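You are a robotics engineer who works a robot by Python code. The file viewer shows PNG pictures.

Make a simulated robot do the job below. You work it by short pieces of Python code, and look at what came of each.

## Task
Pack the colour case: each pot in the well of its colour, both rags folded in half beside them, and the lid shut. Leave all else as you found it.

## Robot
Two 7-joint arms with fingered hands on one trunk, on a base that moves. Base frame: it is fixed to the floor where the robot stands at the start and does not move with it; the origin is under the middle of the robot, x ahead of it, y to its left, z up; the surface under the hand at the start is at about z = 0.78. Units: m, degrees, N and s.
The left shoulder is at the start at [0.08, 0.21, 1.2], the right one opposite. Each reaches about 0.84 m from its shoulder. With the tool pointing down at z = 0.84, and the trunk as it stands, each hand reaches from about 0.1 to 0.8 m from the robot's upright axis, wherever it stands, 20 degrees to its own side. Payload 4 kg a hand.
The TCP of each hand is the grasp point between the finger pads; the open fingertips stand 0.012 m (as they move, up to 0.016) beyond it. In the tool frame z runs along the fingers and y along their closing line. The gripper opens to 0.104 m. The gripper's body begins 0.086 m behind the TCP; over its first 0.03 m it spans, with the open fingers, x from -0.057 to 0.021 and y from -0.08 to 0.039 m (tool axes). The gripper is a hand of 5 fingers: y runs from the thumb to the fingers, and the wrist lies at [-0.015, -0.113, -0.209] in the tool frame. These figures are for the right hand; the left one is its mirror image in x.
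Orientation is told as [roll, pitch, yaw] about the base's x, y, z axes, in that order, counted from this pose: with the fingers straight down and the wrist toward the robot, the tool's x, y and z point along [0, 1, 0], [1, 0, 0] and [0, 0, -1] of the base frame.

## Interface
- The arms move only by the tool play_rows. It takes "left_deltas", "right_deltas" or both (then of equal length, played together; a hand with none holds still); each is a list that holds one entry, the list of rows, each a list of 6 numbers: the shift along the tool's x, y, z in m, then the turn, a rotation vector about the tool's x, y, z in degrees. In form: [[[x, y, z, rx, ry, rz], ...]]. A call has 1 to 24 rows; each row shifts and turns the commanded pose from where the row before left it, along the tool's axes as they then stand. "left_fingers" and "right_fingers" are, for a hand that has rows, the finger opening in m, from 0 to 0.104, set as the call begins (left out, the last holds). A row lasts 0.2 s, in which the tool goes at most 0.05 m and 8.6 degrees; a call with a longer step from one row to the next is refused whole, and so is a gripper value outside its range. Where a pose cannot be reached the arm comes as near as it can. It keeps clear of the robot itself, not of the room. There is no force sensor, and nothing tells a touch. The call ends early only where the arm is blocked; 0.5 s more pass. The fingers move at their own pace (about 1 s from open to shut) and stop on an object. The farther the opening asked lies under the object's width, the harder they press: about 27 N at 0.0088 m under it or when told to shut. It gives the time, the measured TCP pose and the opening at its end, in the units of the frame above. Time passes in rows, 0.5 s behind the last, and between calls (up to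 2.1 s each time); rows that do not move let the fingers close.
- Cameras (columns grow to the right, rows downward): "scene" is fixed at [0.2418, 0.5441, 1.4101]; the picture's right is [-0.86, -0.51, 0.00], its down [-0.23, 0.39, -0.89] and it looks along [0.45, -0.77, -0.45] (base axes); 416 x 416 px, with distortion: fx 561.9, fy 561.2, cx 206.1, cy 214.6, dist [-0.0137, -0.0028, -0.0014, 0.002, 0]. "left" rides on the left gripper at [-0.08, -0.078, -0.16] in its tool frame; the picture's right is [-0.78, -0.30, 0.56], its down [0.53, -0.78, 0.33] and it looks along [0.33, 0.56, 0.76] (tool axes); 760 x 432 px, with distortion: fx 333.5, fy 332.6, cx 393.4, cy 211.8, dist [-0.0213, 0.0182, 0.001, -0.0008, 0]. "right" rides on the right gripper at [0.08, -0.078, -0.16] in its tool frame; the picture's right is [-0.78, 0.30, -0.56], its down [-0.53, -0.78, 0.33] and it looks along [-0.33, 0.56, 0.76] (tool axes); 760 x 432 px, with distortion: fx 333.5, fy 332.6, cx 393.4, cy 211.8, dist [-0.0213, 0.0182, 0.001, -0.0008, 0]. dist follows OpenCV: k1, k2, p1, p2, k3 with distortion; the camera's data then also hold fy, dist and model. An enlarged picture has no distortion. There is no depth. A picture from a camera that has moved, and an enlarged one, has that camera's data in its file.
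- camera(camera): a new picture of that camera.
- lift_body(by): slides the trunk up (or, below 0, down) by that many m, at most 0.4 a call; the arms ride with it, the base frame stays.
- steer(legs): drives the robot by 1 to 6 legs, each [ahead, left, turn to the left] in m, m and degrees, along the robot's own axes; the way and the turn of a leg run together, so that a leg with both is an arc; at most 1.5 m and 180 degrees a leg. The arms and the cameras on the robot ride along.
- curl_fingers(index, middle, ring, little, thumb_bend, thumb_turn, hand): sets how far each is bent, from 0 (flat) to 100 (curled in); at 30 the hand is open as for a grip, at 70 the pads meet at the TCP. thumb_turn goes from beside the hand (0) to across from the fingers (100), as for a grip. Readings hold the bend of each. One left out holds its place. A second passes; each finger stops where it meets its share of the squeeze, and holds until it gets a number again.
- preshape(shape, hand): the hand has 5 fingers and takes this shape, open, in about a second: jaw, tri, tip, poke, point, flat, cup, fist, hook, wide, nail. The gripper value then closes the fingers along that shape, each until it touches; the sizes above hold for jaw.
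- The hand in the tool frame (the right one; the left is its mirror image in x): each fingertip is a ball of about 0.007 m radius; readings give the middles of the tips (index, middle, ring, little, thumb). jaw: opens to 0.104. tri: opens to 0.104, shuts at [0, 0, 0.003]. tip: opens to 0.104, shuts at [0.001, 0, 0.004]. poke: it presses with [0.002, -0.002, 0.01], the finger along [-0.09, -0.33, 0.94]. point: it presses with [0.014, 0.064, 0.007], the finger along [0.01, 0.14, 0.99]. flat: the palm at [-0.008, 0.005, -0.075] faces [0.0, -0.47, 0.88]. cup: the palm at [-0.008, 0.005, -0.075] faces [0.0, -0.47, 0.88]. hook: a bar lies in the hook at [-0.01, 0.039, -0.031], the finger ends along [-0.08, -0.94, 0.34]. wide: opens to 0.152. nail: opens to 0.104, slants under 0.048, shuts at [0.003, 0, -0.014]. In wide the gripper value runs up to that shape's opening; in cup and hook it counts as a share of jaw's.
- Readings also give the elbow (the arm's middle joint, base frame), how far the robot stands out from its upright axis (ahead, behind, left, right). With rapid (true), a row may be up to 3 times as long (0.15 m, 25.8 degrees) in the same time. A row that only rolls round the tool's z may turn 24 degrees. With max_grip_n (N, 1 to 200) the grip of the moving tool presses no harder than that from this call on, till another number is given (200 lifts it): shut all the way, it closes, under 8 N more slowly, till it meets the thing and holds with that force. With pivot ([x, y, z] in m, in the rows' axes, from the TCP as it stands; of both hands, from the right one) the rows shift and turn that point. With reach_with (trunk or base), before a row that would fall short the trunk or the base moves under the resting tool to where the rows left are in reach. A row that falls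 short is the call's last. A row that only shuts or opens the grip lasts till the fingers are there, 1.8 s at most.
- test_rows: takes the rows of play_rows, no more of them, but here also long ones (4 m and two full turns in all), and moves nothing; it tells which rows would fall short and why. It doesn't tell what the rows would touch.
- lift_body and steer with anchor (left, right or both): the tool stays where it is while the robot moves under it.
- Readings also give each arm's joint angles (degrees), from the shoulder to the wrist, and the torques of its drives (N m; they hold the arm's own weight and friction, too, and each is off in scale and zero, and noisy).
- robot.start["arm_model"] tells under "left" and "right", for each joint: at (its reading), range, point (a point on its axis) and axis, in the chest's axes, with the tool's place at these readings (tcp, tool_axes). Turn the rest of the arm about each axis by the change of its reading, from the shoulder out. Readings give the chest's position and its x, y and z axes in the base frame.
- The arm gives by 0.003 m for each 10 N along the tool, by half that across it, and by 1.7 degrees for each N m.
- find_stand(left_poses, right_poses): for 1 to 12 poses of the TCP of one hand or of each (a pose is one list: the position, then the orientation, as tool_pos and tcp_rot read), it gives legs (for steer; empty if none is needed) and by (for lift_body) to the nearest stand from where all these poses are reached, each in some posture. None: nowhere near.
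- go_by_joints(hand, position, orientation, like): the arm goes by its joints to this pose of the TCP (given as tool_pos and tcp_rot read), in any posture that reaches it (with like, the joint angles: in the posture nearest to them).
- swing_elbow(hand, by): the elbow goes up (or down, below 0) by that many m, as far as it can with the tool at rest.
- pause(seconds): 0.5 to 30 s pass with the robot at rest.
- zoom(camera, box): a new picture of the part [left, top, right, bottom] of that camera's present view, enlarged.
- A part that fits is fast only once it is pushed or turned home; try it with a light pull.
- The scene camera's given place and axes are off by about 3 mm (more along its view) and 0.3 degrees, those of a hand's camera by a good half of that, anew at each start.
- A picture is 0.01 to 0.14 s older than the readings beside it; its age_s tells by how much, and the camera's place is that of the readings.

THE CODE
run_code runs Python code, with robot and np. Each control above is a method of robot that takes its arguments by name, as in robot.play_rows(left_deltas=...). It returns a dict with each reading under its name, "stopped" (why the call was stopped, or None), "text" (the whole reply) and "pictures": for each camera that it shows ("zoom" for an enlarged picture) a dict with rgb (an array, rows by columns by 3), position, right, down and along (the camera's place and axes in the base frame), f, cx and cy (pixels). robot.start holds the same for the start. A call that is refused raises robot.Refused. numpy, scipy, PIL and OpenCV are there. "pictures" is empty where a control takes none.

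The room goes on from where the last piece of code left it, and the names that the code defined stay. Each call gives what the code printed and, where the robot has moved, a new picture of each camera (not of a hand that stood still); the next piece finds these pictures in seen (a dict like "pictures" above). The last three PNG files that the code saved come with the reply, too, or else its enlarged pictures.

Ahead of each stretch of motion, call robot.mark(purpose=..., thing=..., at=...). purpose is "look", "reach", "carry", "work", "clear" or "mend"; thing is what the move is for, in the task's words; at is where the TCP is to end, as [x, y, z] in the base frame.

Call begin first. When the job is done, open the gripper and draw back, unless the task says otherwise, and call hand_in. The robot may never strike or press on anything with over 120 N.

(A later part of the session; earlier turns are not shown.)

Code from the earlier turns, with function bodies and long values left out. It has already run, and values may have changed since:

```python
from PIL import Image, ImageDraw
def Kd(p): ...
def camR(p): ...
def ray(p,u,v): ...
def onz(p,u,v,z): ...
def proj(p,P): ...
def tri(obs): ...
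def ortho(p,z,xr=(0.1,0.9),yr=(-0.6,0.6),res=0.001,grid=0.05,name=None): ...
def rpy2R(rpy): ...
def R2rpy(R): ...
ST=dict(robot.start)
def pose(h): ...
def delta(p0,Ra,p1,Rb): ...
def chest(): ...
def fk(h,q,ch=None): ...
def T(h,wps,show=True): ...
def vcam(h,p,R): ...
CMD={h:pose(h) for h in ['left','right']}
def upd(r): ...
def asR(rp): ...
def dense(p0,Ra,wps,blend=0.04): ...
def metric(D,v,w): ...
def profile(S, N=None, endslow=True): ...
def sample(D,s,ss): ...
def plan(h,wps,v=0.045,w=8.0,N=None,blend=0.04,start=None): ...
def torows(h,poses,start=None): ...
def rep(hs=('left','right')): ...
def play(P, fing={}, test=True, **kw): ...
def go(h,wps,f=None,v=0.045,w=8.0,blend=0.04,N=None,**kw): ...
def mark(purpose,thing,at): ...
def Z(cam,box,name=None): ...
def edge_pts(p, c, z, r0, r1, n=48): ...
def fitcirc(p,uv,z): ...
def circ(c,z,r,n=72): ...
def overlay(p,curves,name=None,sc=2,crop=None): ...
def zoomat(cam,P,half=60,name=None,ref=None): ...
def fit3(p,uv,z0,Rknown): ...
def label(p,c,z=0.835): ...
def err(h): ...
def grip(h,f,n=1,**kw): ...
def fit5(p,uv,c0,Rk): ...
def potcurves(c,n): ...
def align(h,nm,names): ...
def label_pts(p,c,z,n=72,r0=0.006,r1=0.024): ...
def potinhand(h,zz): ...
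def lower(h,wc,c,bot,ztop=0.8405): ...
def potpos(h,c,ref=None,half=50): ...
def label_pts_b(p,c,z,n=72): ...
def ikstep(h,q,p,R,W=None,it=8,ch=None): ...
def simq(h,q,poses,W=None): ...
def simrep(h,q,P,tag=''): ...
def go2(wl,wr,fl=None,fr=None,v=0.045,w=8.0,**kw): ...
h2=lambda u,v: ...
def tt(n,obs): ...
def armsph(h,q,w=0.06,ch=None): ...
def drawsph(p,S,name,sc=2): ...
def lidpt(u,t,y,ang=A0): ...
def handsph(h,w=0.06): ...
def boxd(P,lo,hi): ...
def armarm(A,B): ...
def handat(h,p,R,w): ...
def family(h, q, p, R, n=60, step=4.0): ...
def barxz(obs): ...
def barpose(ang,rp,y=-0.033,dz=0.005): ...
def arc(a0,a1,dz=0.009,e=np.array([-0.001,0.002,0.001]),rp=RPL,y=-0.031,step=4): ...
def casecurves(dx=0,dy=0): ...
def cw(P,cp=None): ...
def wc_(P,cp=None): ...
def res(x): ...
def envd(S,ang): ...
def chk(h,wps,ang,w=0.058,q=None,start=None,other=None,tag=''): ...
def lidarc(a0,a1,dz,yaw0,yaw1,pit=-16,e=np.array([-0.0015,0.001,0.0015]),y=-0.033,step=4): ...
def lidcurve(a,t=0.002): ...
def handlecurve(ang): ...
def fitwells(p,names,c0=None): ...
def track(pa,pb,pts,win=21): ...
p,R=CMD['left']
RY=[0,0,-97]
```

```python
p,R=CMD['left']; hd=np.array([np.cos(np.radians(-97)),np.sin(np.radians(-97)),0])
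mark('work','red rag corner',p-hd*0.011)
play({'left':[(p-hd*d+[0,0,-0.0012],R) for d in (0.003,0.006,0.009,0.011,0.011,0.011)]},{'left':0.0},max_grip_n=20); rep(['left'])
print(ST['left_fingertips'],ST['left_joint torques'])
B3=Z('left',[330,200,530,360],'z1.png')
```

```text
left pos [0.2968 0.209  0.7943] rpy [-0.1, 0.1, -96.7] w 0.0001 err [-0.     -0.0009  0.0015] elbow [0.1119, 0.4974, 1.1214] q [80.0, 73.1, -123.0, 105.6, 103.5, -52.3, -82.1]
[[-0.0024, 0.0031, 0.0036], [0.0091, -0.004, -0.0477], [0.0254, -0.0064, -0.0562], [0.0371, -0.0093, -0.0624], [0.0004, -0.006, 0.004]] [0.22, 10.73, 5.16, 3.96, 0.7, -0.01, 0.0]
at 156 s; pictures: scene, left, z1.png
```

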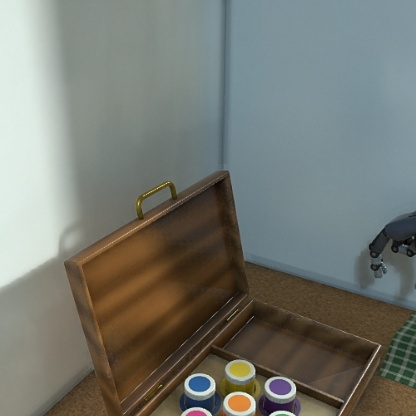

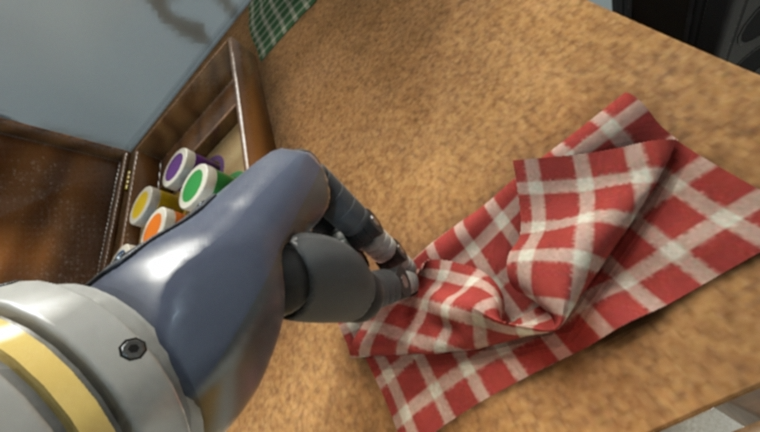

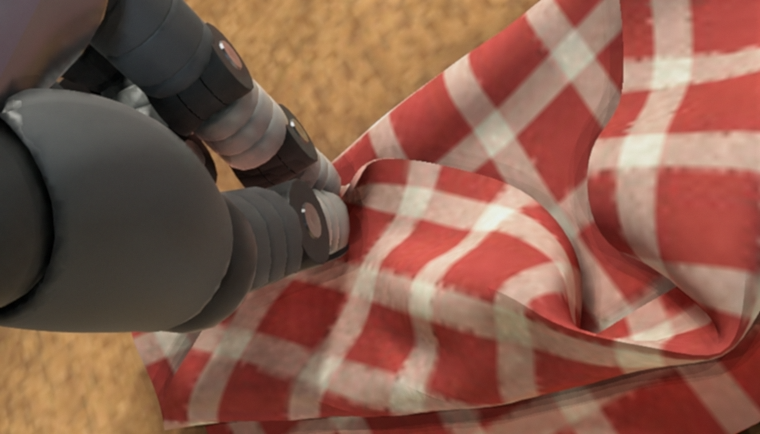

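```python
mark('work','red rag corner',[0.334,0.283,0.8])
go('left',[([0.299,0.215,0.815],[0,0,-97],0.01),([0.313,0.243,0.833],[0,-10,-97])],v=0.018)
print(ST['left_fingertips'])
B3=Z('left',[300,170,620,420],'z1.png')
```

```text
left pos [0.3126 0.244  0.8346] rpy [0.0, -10.1, -97.0] w 0.0001 err [-0.0004  0.001   0.0016] elbow [0.0823, 0.499, 1.1215] q [85.9, 72.4, -114.2, 97.2, 119.0, -67.4, -97.6]
[[-0.0044, -0.0077, -0.0005], [0.009, -0.0026, -0.0538], [0.0251, -0.0063, -0.0616], [0.0356, -0.0074, -0.0669], [0.0075, 0.0039, -0.0003]]
at 158 s; pictures: scene, left, z1.png
```

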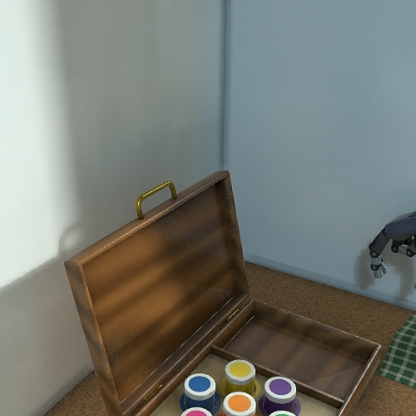

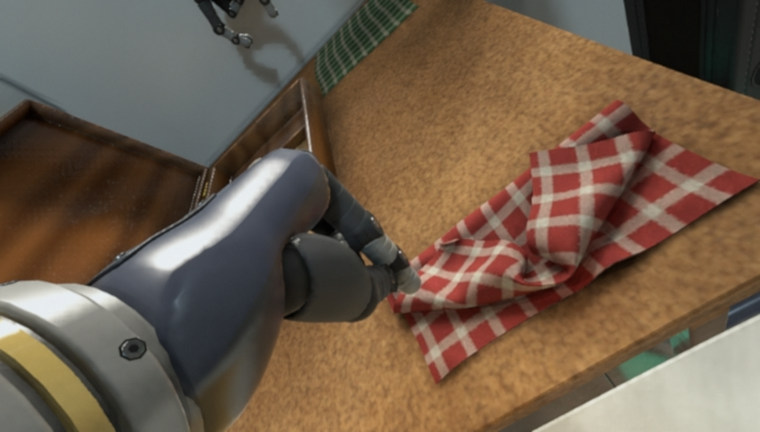

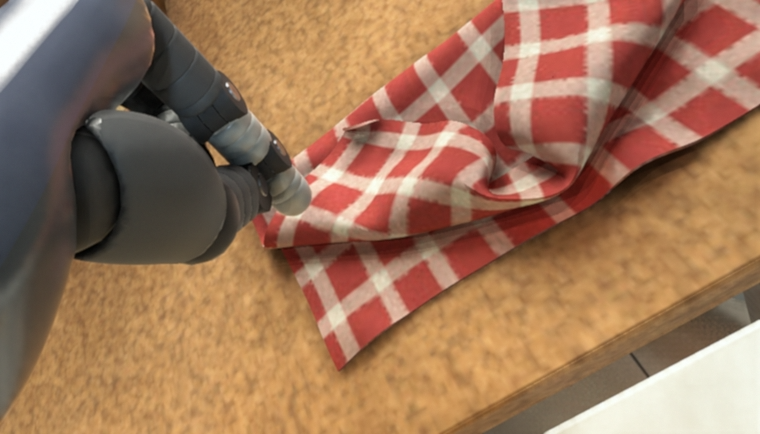

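```python
C1=B3
mark('mend','red rag corner',[0.296,0.208,0.796])
go('left',[([0.2965,0.206,0.818],[0,0,-97])],v=0.02,f=0.042)
print(ST['left_fingertips'])
C2=Z('left',[330,200,530,360],'z1.png')
Image.fromarray(np.hstack([ortho(p,0.79,xr=(0.2,0.37),yr=(0.16,0.31),res=0.0003,grid=0.02) for p in (C1,C2)])).save('z2.png')
```

```text
left pos [0.295  0.2042 0.8192] rpy [0.0, -0.1, -96.9] w 0.0414 err [-0.0015 -0.0018  0.0012] elbow [0.1145, 0.5016, 1.1392] q [79.9, 76.2, -120.9, 109.1, 105.2, -53.0, -79.6]
[[-0.0001, 0.0285, 0.0035], [0.0091, -0.0029, -0.0483], [0.0249, -0.007, -0.0555], [0.0376, -0.0077, -0.0622], [0.0009, -0.0291, 0.0035]]
at 159 s; pictures: scene, left, z1.png, z2.png
```

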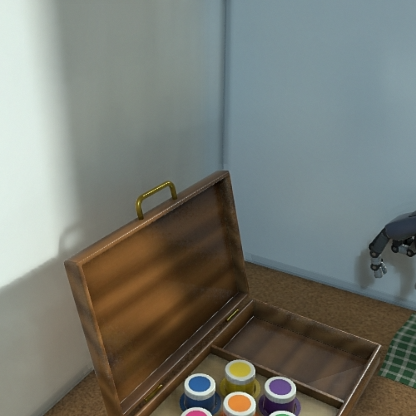

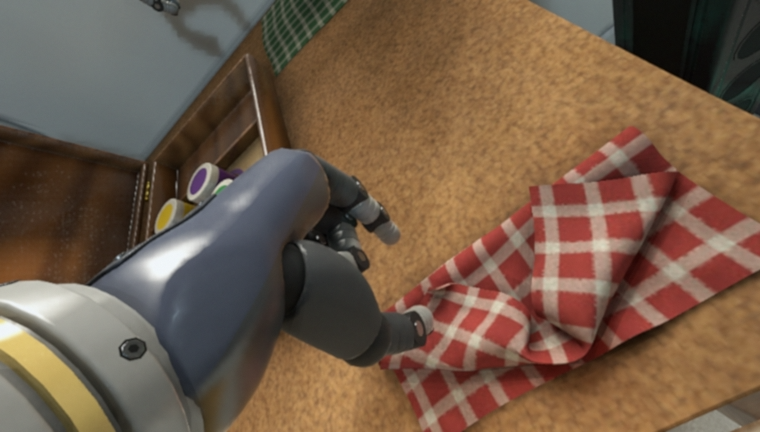

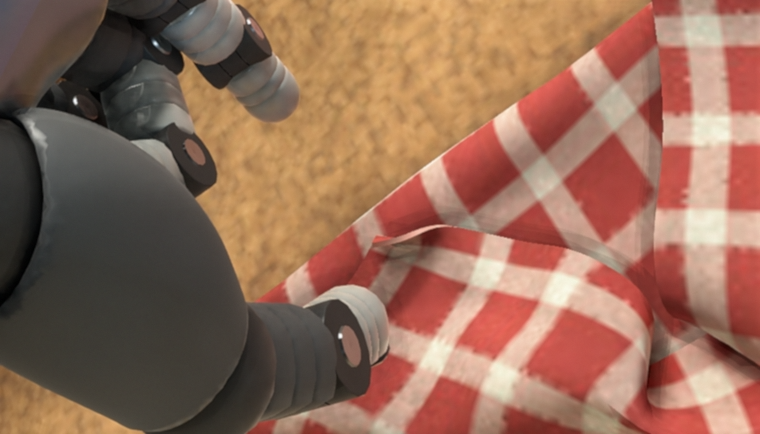

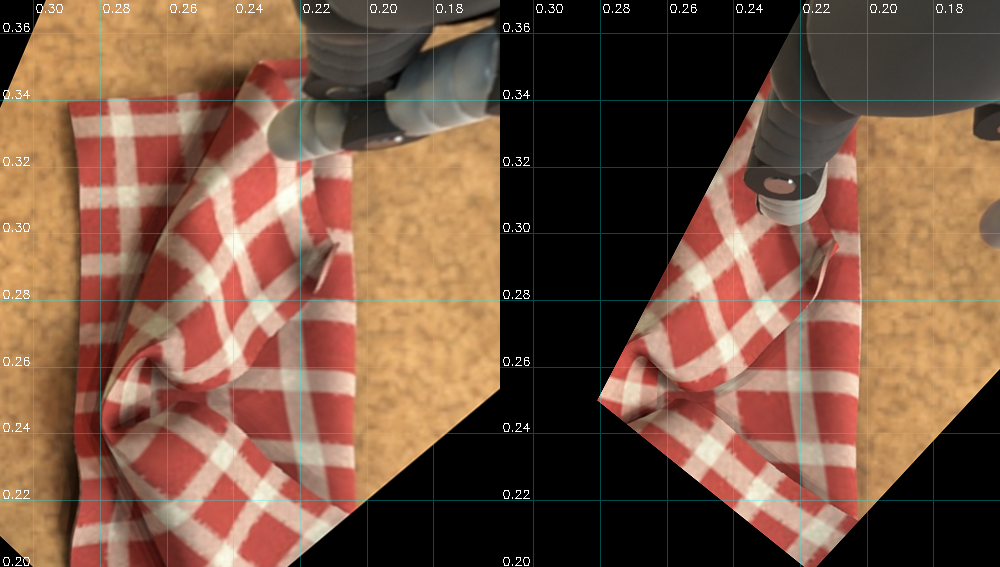

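```python
go('left',[([0.293,0.2125,0.805],RY,0.005),([0.293,0.2125,0.7935],RY)],v=0.012,f=0.036)
mark('work','red rag corner',CMD['left'][0])
grip('left',0.0,n=1,max_grip_n=6); print(ST['time'])
B3=Z('left',[330,200,530,360],'z1.png')
```

```text
left pos [0.2923 0.212  0.7937] rpy [0.0, -0.1, -96.9] w 0.0382 err [-0.0007 -0.0005  0.0002] elbow [0.1109, 0.5005, 1.1266] q [80.7, 73.8, -123.9, 105.9, 104.3, -51.8, -83.4]
grip left 0.0014 [[-0.0008, 0.0056, 0.0041], [0.0091, -0.0029, -0.0483], [0.0249, -0.007, -0.0555], [0.0376, -0.0077, -0.0622], [-0.0001, -0.0098, 0.0022]] [68.0, 93.0, 95.0, 96.0, 67.0, 100.0] None
162.3
at 162 s; pictures: scene, left, z1.png
```

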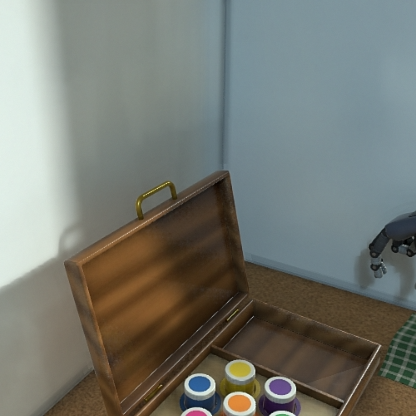

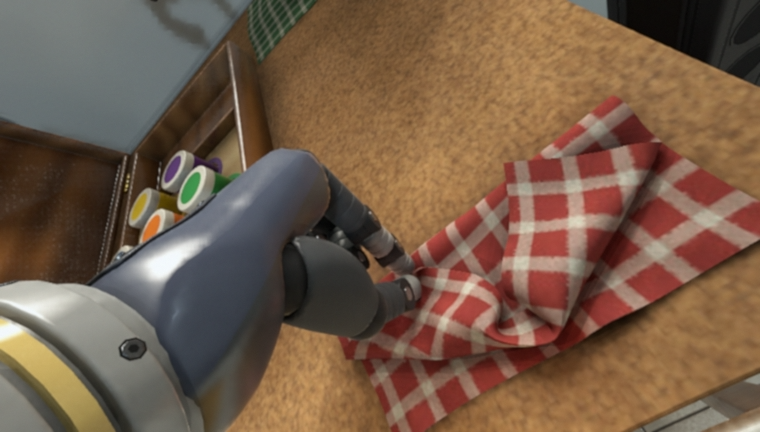

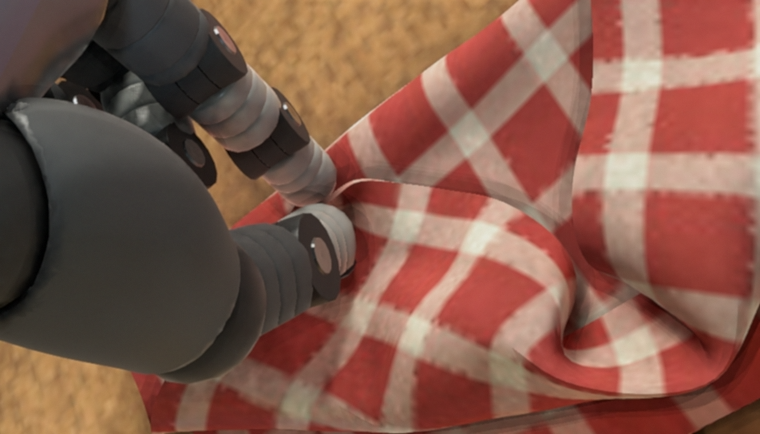

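```python
mark('work','red rag corner',[0.334,0.283,0.8])
go('left',[([0.295,0.217,0.812],[0,0,-97],0.01),([0.308,0.238,0.83],[0,-8,-97])],v=0.016)
print(ST['left_fingertips'])
B3=Z('left',[300,170,620,420],'z1.png')
```

```text
left pos [0.3069 0.2373 0.8311] rpy [0.0, -8.3, -96.9] w 0.0001 err [-0.0011 -0.0007  0.0011] elbow [0.0851, 0.5038, 1.1283] q [85.4, 74.5, -116.2, 100.3, 118.1, -63.8, -95.4]
[[-0.0026, 0.0039, 0.0037], [0.0095, -0.003, -0.0567], [0.0252, -0.0053, -0.0641], [0.0365, -0.0075, -0.0688], [0.0017, -0.0081, 0.004]]
at 164 s; pictures: scene, left, z1.png
```

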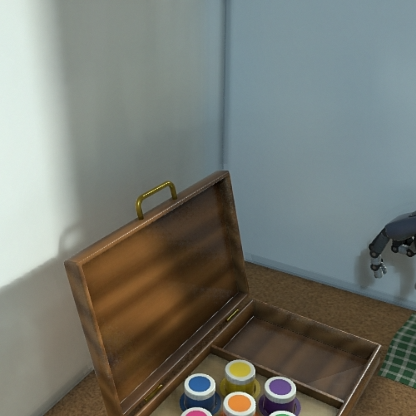

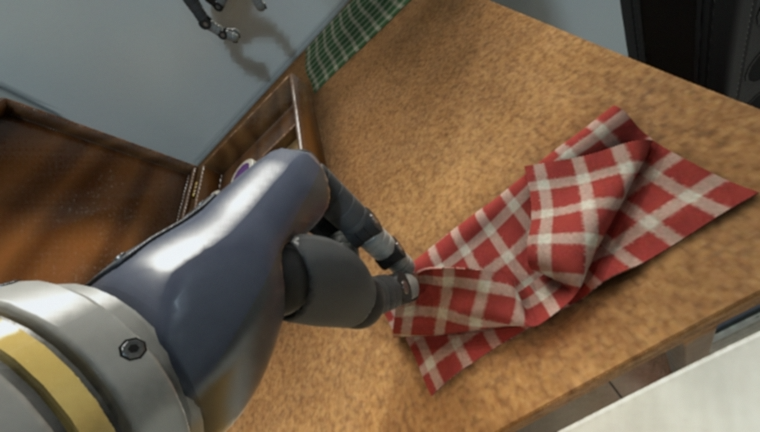

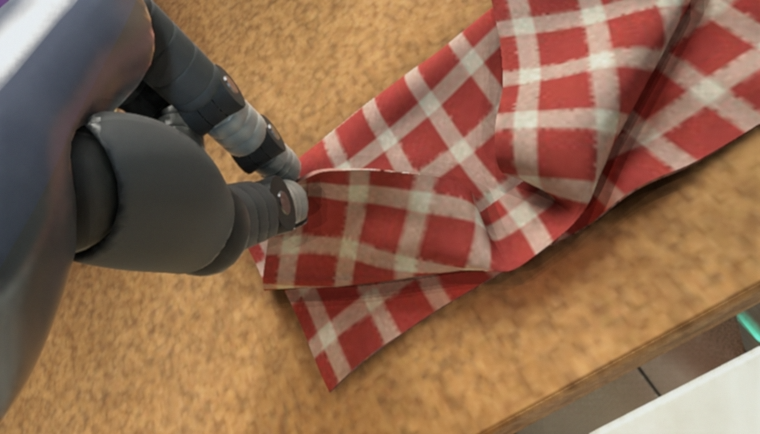

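```python
go('left',[([0.323,0.268,0.826],[0,-20,-97],0.015),([0.334,0.29,0.801],[0,-28,-97])],v=0.018)
print(ST['left_fingertips'])
B3=Z('left',[300,170,700,420],'z1.png')
ortho(B3,0.786,xr=(0.12,0.39),yr=(0.15,0.36),res=0.0004,grid=0.02,name='z2.png')
```

```text
left pos [0.3329 0.2897 0.8041] rpy [0.1, -28.1, -97.0] w 0.0001 err [-0.0011 -0.0003  0.0031] elbow [0.098, 0.4787, 1.068] q [81.6, 62.8, -110.2, 66.8, 132.9, -88.3, -120.0]
[[-0.0026, 0.0039, 0.0037], [0.0088, -0.0018, -0.0591], [0.0251, -0.0055, -0.0668], [0.0368, -0.0057, -0.0701], [0.0017, -0.0081, 0.004]]
at 166 s; pictures: scene, left, z1.png, z2.png
```

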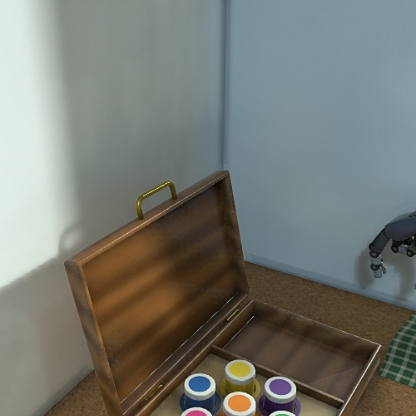

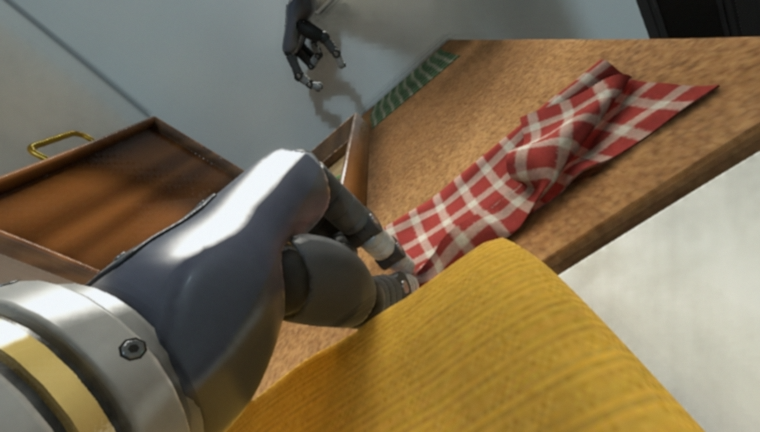

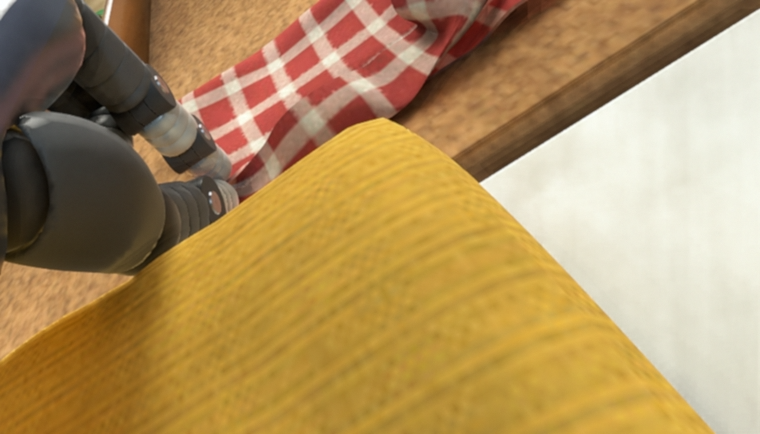

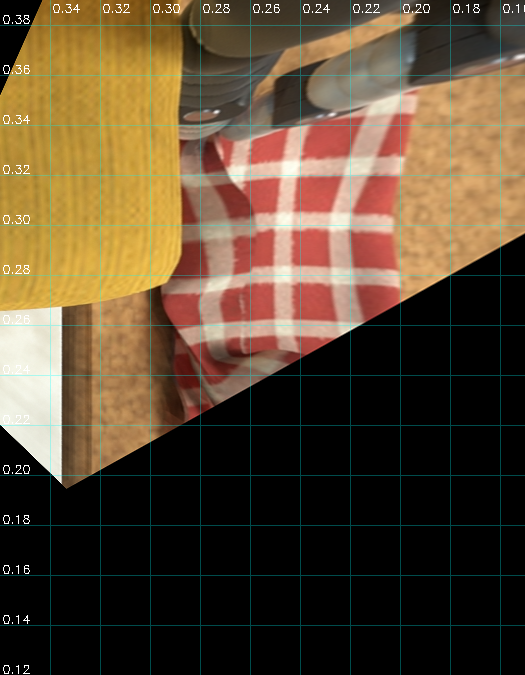

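```python
p,R=CMD['left']
wl=[(p+[0,-0.001,0.02],[0,-20,-97],0.01),([0.30,0.265,0.86],[0,-5,-90],0.03),([0.212,0.213,0.84],[0,0,-82])]
q,s=chk('left',wl,102,0.03)
print(T('left',[w[:2] for w in wl]+[([0.208,0.205,0.794],[0,0,-82]),([0.185,0.245,0.83],[0,-8,-82]),([0.16,0.29,0.80],[0,-20,-82])],show=False))
mark('clear','red rag corner',wl[0][0])
P=plan('left',wl,v=0.03); P=[(p+[0,0,0.002],R)]+P
play({'left':P},{'left':0.03}); rep(['left'])
D1=Z('left',[300,170,700,420],'z1.png')
ortho(D1,0.788,xr=(0.12,0.39),yr=(0.15,0.36),res=0.0004,grid=0.02,name='z2.png')
```

```text
[ 102.   84. -132.  127.   96.  -42.  -72.] elbow [0.   0.5  1.18] {'back': 0.32, 'right': 0.542, 'table': 0.002, 'case': 0.106, 'lid': 0.269} arms 0.304 miss 0.0
left hand would fall short: row 6 (row 6: joint 1, 3 at its end (1 is at the shoulder); short by 0.02 m and 4.0 degrees; another posture of the arm reaches the last pose; with reach_with the robot looks for a place from which the rows are in reach)
left pos [0.2099 0.2101 0.8425] rpy [-0.2, -0.1, -82.1] w 0.0303 err [-0.0021 -0.0029  0.0025] elbow [0.009, 0.5029, 1.1878] q [101.1, 84.8, -133.4, 127.5, 96.9, -40.2, -71.6]
at 168 s; pictures: scene, left, z1.png, z2.png
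```

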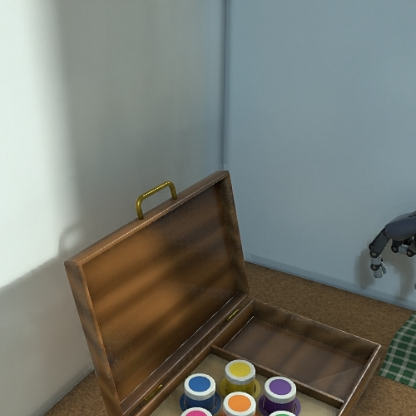

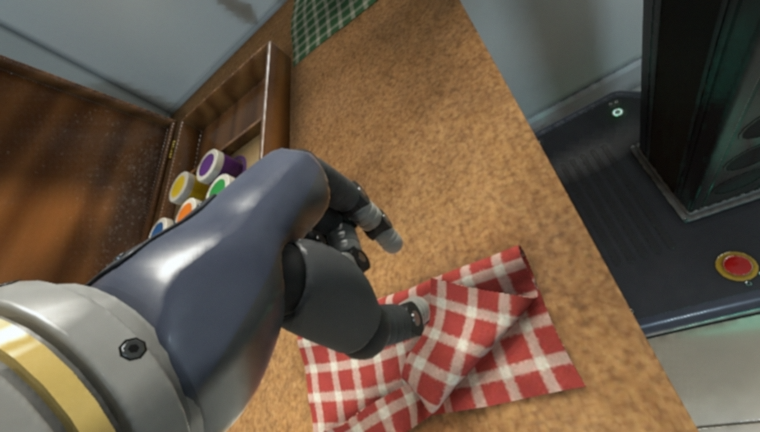

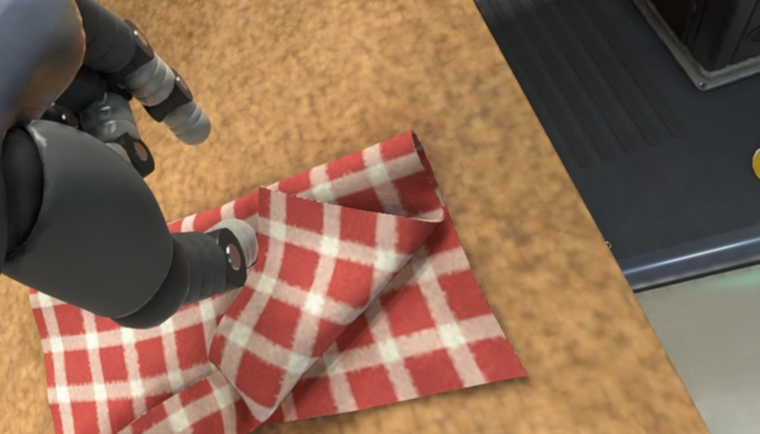

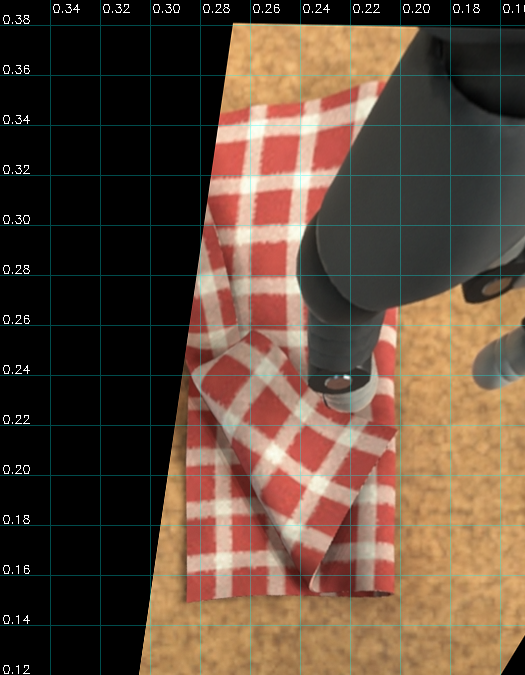

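```python
for yaw0,yaw1,pit in [(-72,-72,0),(-72,-90,0),(-72,-100,-10),(-75,-90,-10),(-72,-60,0),(-75,-110,-15),(-75,-90,10)]:
    w=[([0.214,0.208,0.794],[0,0,yaw0]),([0.188,0.248,0.83],[0,pit/2,(yaw0+yaw1)/2]),([0.158,0.29,0.80],[0,pit,yaw1])]
    print(yaw0,yaw1,pit,T('left',w,show=False)[:150])
```

```text
-72 -72 0 left hand would fall short: row 3 (row 3: joint 1, 3 at its end (1 is at the shoulder); short by 0.039 m and 0.0 degrees; another posture of the arm r
-72 -90 0 every row is in reach
-72 -100 -10 every row is in reach
-75 -90 -10 every row is in reach
-72 -60 0 left hand would fall short: row 3 (row 3: joint 1, 3 at its end (1 is at the shoulder); short by 0.057 m and 6.0 degrees; another posture of the arm r
-75 -110 -15 every row is in reach
-75 -90 10 every row is in reach
at 168 s; pictures: scene
```

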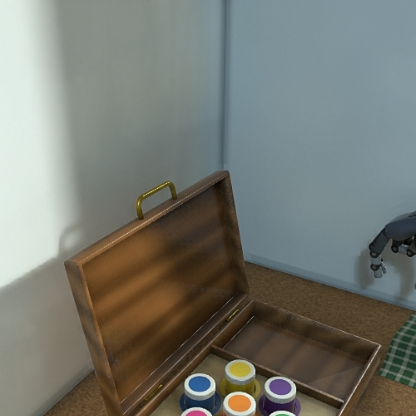

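```python
RY=[0,0,-77]; hd=np.array([np.cos(np.radians(-77)),np.sin(np.radians(-77)),0])
th=np.array([0.2095,0.229,0.0]); tc=th+hd*0.0235-err('left')*[0.5,0.5,0]
mark('reach','red rag corner',[tc[0],tc[1],0.793])
go('left',[(tc+[0,0,0.812],RY,0.01),(tc+[0,0,0.7918],RY)],v=0.018)
print(ST['left_joint torques'],ST['left_fingertips'])
B3=Z('left',[330,200,530,360],'z1.png')
```

```text
left pos [0.2148 0.2064 0.7942] rpy [-0.2, -0.1, -77.1] w 0.0304 err [-0.001  -0.0012  0.0024] elbow [0.0144, 0.4981, 1.1518] q [100.2, 78.0, -141.2, 121.6, 88.1, -33.2, -67.0]
[0.05, 9.09, 3.61, 4.23, 0.22, 0.13, -0.03] [[-0.0001, 0.022, 0.0037], [0.0093, -0.0038, -0.0467], [0.0257, -0.0071, -0.0547], [0.0368, -0.0095, -0.062], [0.0001, -0.0236, 0.004]]
at 170 s; pictures: scene, left, z1.png
```

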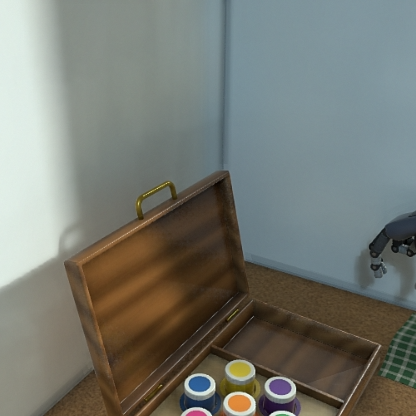

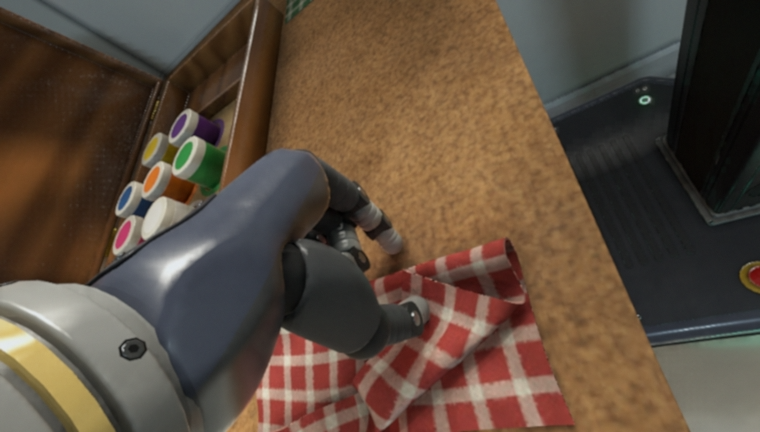

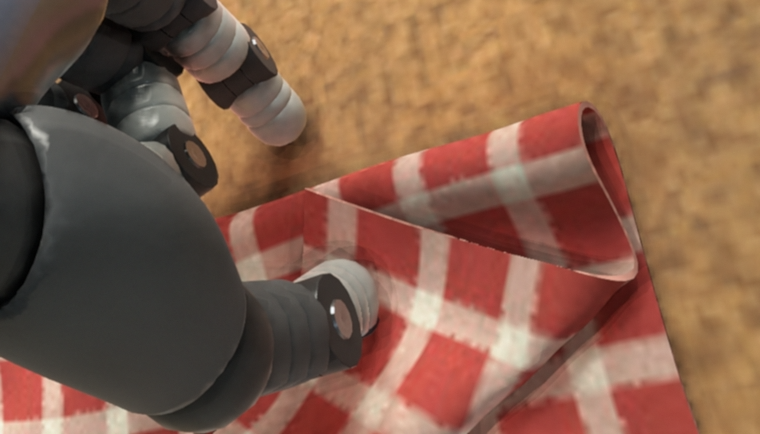

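```python
p,R=CMD['left']
mark('work','red rag corner',[0.158,0.29,0.80])
play({'left':[(p-hd*d,R) for d in (0.002,0.004,0.006,0.007,0.007,0.007,0.007,0.007)]},{'left':0.0},max_grip_n=6); rep(['left'])
print(ST['left_fingertips'])
if ST['left_width']>0.002: grip('left',0.0)
B3=Z('left',[330,200,530,360],'z1.png')
go('left',[([0.211,0.218,0.812],RY,0.01),([0.196,0.24,0.83],[0,-4,-82])],v=0.016)
print(ST['left_fingertips'])
B4=Z('left',[300,170,620,420],'z2.png')
```

```text
left pos [0.2121 0.2146 0.794 ] rpy [-0.1, 0.1, -77.0] w 0.0 err [-0.0022  0.0002  0.0022] elbow [0.0086, 0.499, 1.1544] q [101.4, 78.8, -140.8, 121.2, 90.3, -33.9, -69.8]
[[-0.0022, 0.0028, 0.0045], [0.0093, -0.0036, -0.0509], [0.0252, -0.0068, -0.0596], [0.0352, -0.008, -0.0649], [0.0006, -0.0121, 0.0043]]
left pos [0.1942 0.2397 0.8316] rpy [0.2, -4.1, -81.9] w 0.0 err [-0.0018 -0.0003  0.0016] elbow [-0.0213, 0.4935, 1.2083] q [107.0, 88.9, -137.3, 122.3, 114.8, -40.6, -95.6]
[[-0.0017, 0.004, 0.0036], [0.0084, -0.0018, -0.0587], [0.0243, -0.0039, -0.0656], [0.0362, -0.0056, -0.0705], [-0.0004, -0.0103, 0.0041]]
at 174 s; pictures: scene, left, z1.png, z2.png
```

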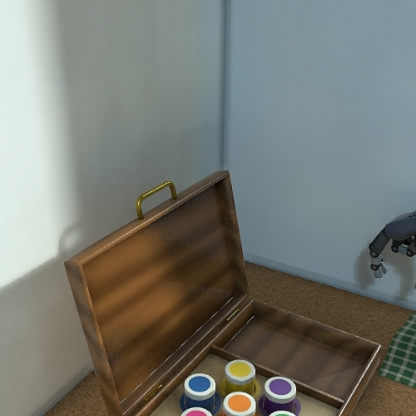

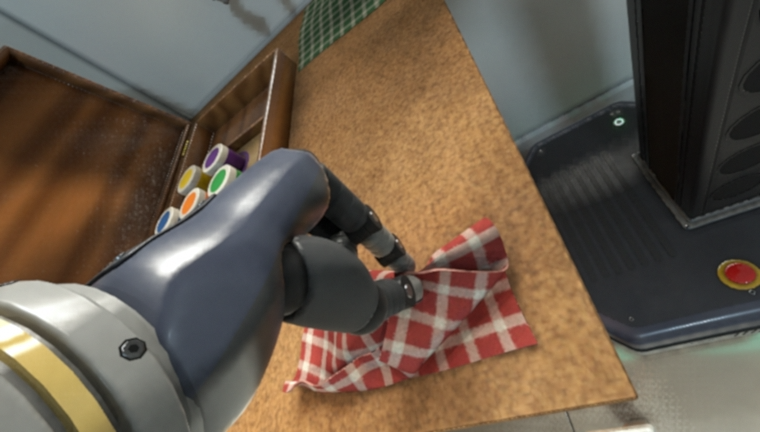

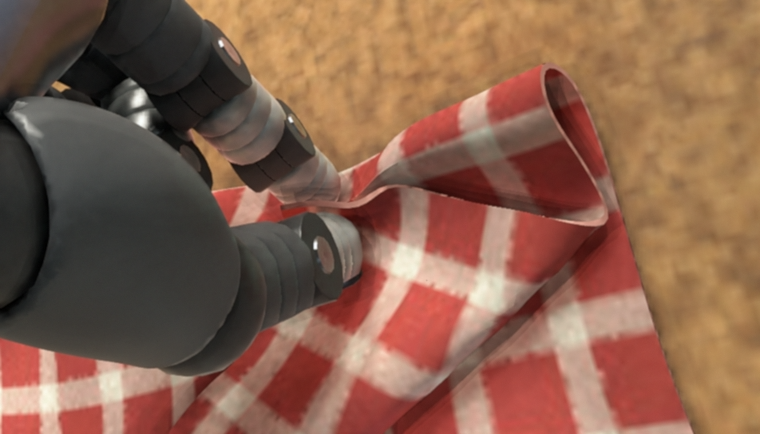

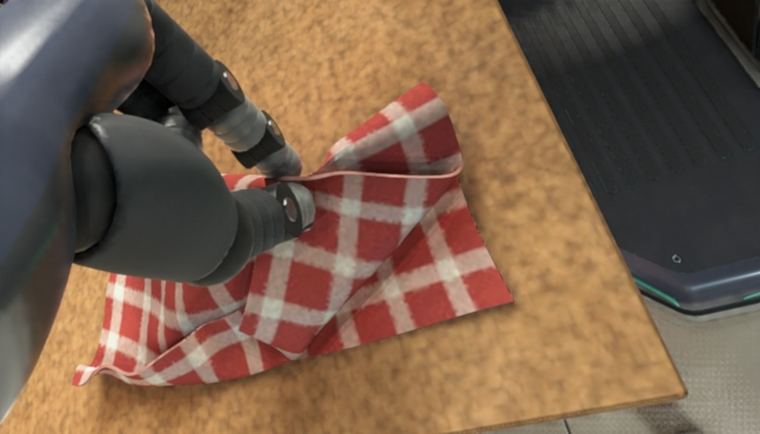

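```python
Z('left',[350,220,510,330],'z1.png')
Image.fromarray(np.hstack([ortho(p,0.786,xr=(0.12,0.39),yr=(0.15,0.33),res=0.0004,grid=0.02) for p in (D1,seen['left'])])).save('z2.png')
```

```text
at 176 s; pictures: z1.png, z2.png
```

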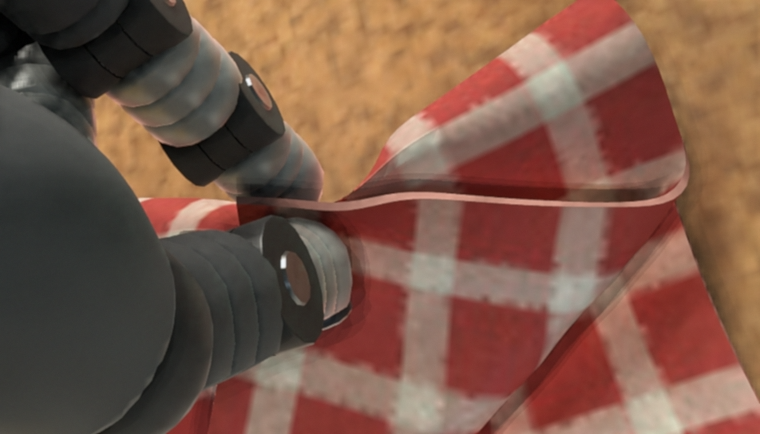

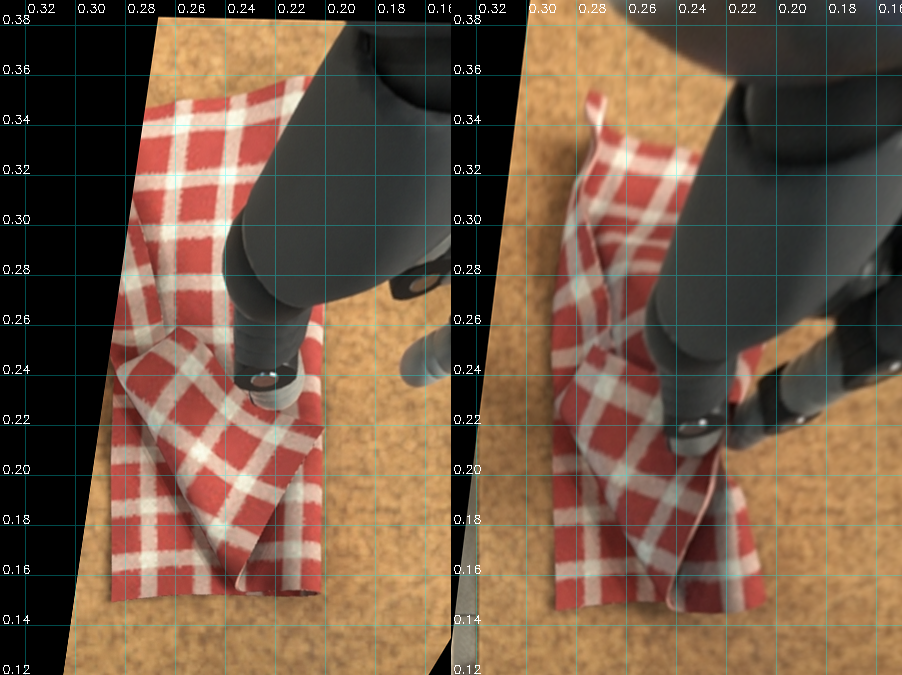

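```python
mark('mend','red rag corner',[0.22,0.202,0.797])
go('left',[([0.214,0.212,0.812],RY,0.01),([0.221,0.20,0.7955],RY)],v=0.018)
p,R=CMD['left']
play({'left':[(p+[-0.001,0.003,0],R),(p+[-0.002,0.007,0.001],R),(p+[-0.003,0.01,0.008],R),(p+[-0.004,0.012,0.018],R),(p+[-0.004,0.012,0.022],R)]},{'left':0.04}); rep(['left'])
E1=Z('left',[330,200,530,360],'z1.png')
E2=Z('left',[280,170,660,432],'z2.png')
ortho(E2,0.788,xr=(0.12,0.39),yr=(0.15,0.33),res=0.0004,grid=0.02,name='z3.png')
```

```text
left pos [0.2205 0.2    0.7962] rpy [-0.1, -0.3, -77.1] w 0.0 err [-0.0005  0.      0.0007] elbow [0.0829, 0.513, 1.1909] q [87.9, 85.4, -146.1, 122.0, 93.8, -19.9, -63.9]
left pos [0.215  0.2121 0.8191] rpy [0.0, -0.3, -77.0] w 0.0407 err [-0.002   0.0001  0.0016] elbow [0.0525, 0.5097, 1.2125] q [93.1, 88.9, -142.8, 124.8, 100.1, -24.3, -70.5]
at 179 s; pictures: scene, left, z1.png, z2.png, z3.png
```

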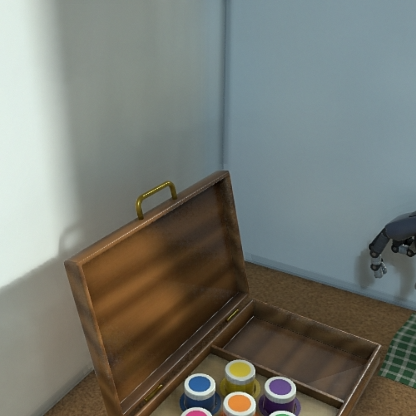

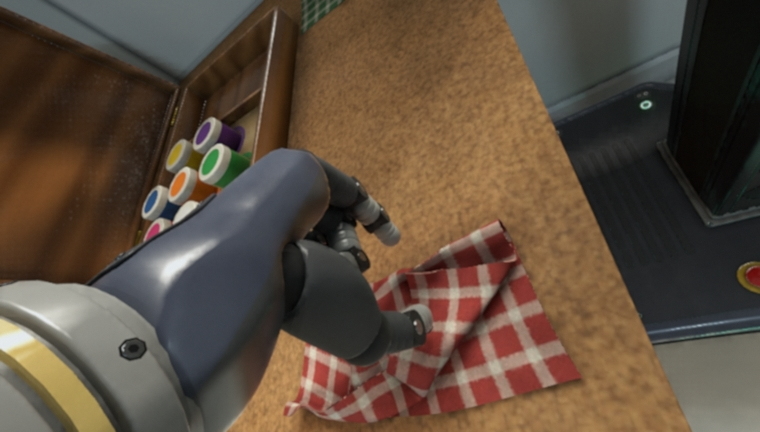

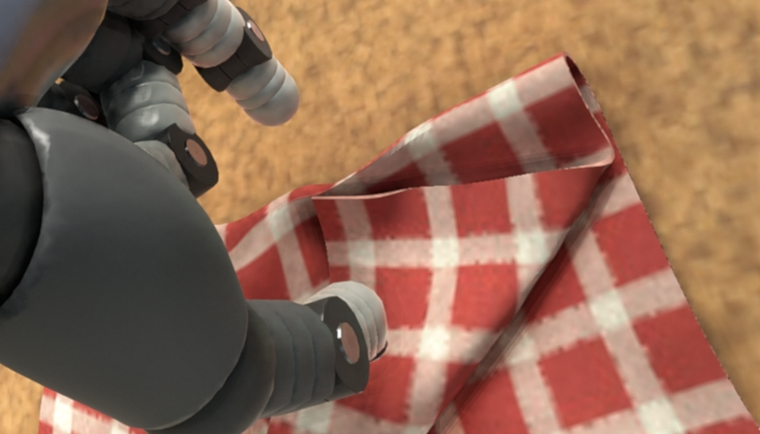

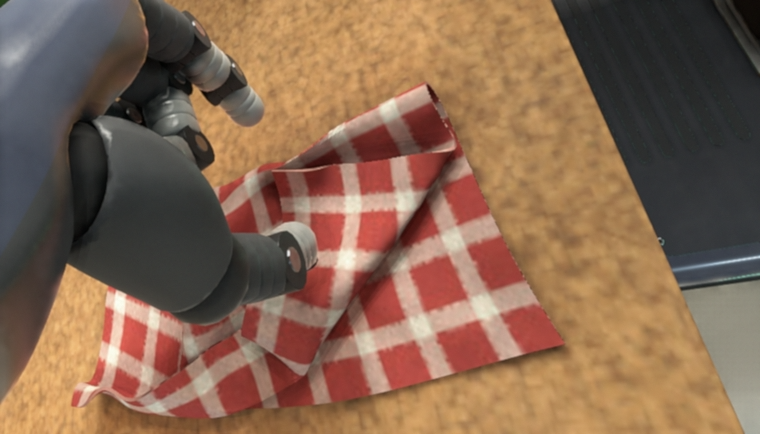

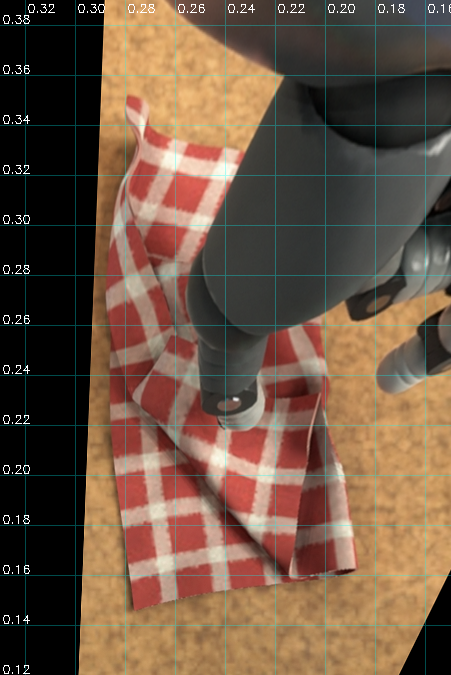

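```python
go('left',[([0.2195,0.2125,0.8015],RY)],v=0.012,f=0.036)
E3=Z('left',[330,200,530,360],'z1.png')
track(E1,E3,[((313,199),(300,180)),((613,160),(630,150)),((566,56),(575,40)),((444,252),(445,245)),((421,135),(420,115))],win=15)
print(pose('left')[0]+pose('left')[1]@np.array(ST['left_fingertips'][4]),pose('left')[0]+pose('left')[1]@np.array(ST['left_fingertips'][0]))
```

```text
left pos [0.2184 0.2116 0.8011] rpy [-0.1, -0.3, -77.1] w 0.0327 err [-0.0011 -0.0009 -0.0004] elbow [0.0594, 0.5085, 1.2008] q [91.3, 86.9, -144.6, 122.2, 100.0, -22.7, -71.2]
[313. 199.] [286.9 180.6] [0.2257 0.206  0.7986] 0.0009
[613. 160.] [557.9 212.3] [0.1214 0.2726 0.9783] 0.0018
[566.  56.] [548.6  74.2] [0.1076 0.3008 1.0417] 0.0026
[444. 252.] [491.6 470.6] [0.1217 0.2705 0.9753] 0.002
[421. 135.] [400.9 110.8] [0.1893 0.2052 0.8133] 0.0008
[0.21261588 0.23682509 0.79716445] [0.22422677 0.1874707  0.79712939]
at 180 s; pictures: scene, left, z1.png
```

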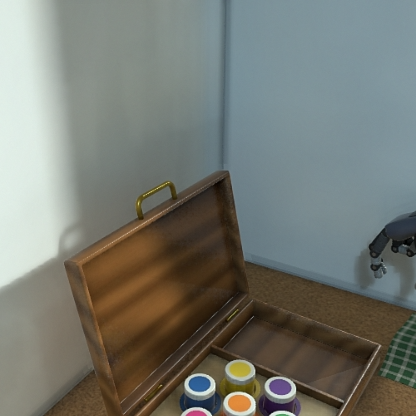

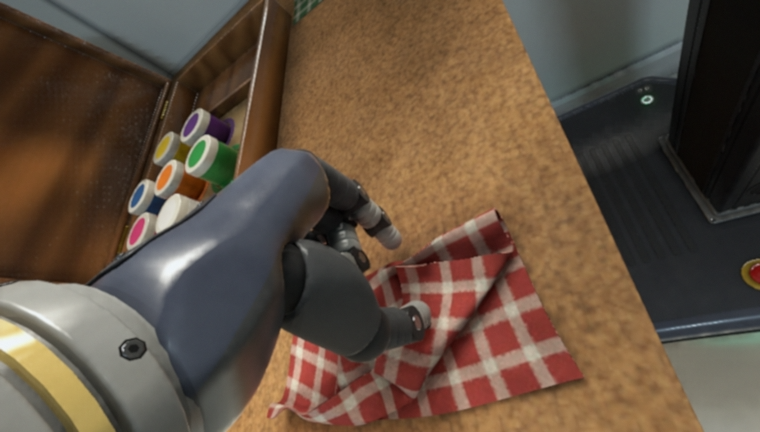

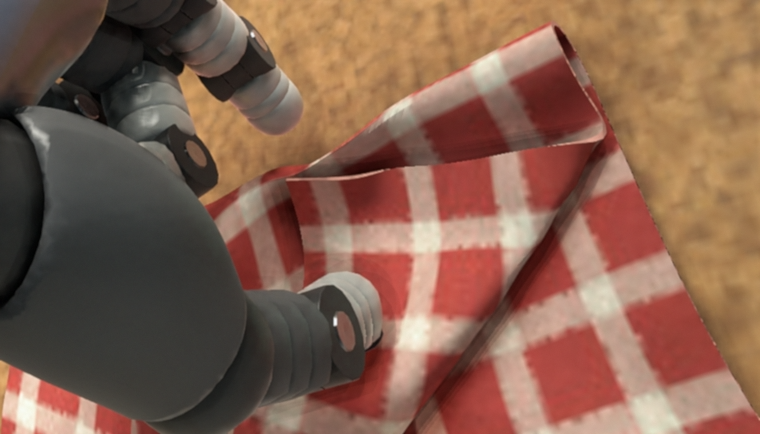

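```python
p,R=CMD['left']; p=p+[0.001,-0.002,-0.0045]
mark('work','red rag corner',p-hd*0.011+[0,0,0.004])
play({'left':[(p,R)]+[(p-hd*d+[0,0,z],R) for d,z in ((0.004,0),(0.008,0),(0.011,0.001),(0.011,0.002),(0.011,0.003),(0.011,0.004),(0.011,0.004),(0.011,0.004))]},{'left':0.0},max_grip_n=6); rep(['left'])
print(ST['left_fingertips'])
B3=Z('left',[330,200,530,360],'z1.png')
```

```text
left pos [0.2178 0.22   0.8031] rpy [0.0, -0.3, -77.1] w 0.0001 err [-0.0002 -0.0012  0.0021] elbow [0.048, 0.5099, 1.2001] q [93.8, 86.7, -143.6, 121.5, 102.3, -25.1, -75.1]
[[-0.0021, 0.0029, 0.0036], [0.0085, -0.0032, -0.0534], [0.0248, -0.0068, -0.0624], [0.036, -0.0082, -0.0674], [0.0001, -0.0088, 0.0042]]
at 183 s; pictures: scene, left, z1.png
```

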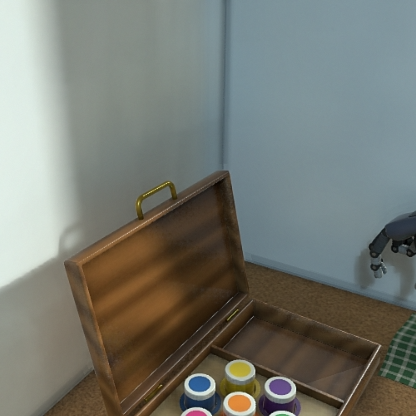

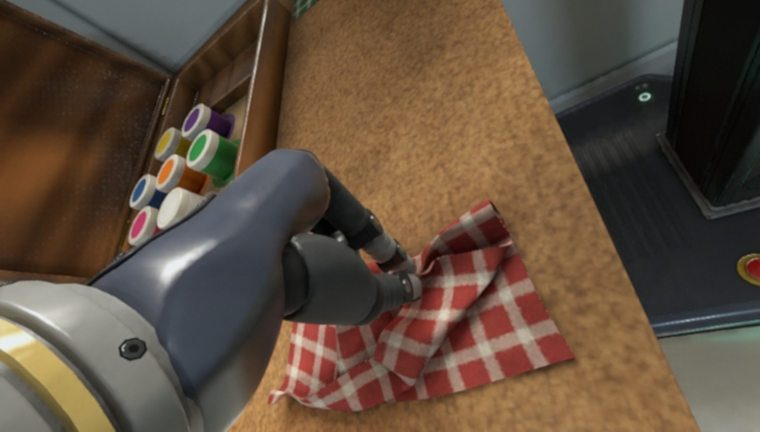

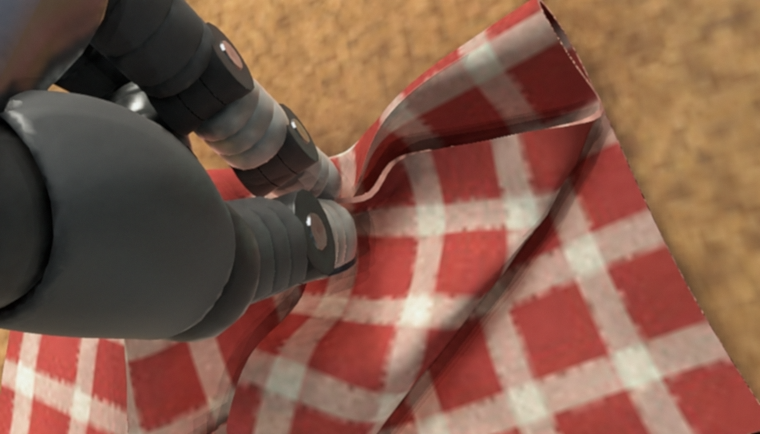

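```python
Z('left',[375,240,465,300],'z1.png')
F1=Z('left',[280,170,660,432])
ortho(F1,0.79,xr=(0.12,0.39),yr=(0.15,0.33),res=0.0004,grid=0.02,name='z3.png')
```

```text
at 183 s; pictures: z1.png, z3.png
```

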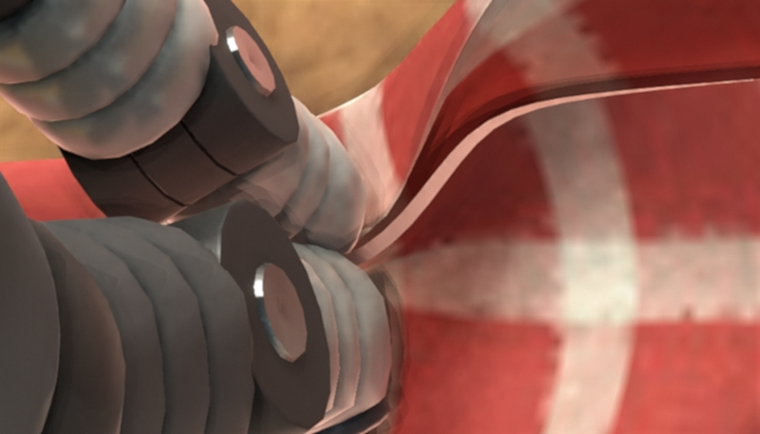

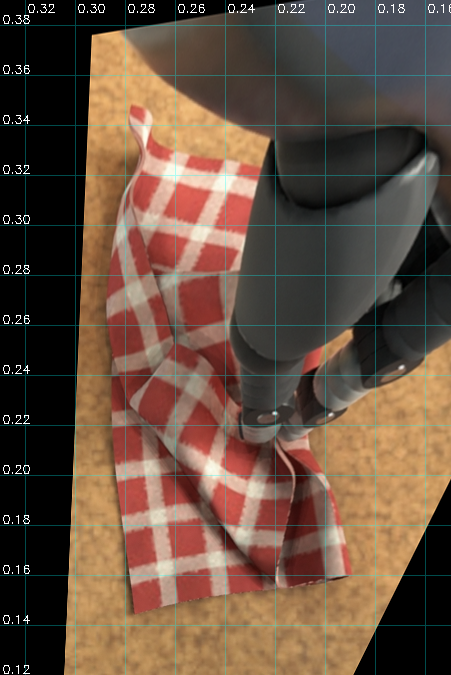

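```python
mark('mend','red rag',[0.226,0.196,0.798])
go('left',[([0.226,0.196,0.798],RY)],v=0.012)
p,R=CMD['left']
mark('reach','red rag crease',[0.175,0.195,0.793])
P=[(p+[0,0,0.0],R),(p+[0,0,0.006],R)]
P+=plan('left',[(p+[-0.005,0.002,0.035],R,0.015),([0.178,0.20,0.86],[0,0,-90])],start=P[-1],v=0.03)
play({'left':P},{'left':0.03}); rep(['left'])
F2=Z('left',[240,170,620,432],'z1.png')
ortho(F2,0.788,xr=(0.12,0.39),yr=(0.15,0.33),res=0.0004,grid=0.02,name='z3.png')
```

```text
left pos [0.2246 0.1946 0.7978] rpy [0.0, -0.3, -77.1] w 0.0001 err [-0.0014 -0.0014 -0.0002] elbow [0.0871, 0.5112, 1.1932] q [86.4, 85.6, -145.2, 122.6, 91.9, -19.7, -60.2]
left pos [0.1766 0.1997 0.8618] rpy [0.0, -0.1, -90.0] w 0.0308 err [-0.0014 -0.0003  0.0018] elbow [0.0385, 0.5031, 1.2465] q [95.4, 95.8, -139.3, 133.7, 103.9, -32.5, -79.5]
at 187 s; pictures: scene, left, z1.png, z3.png
```

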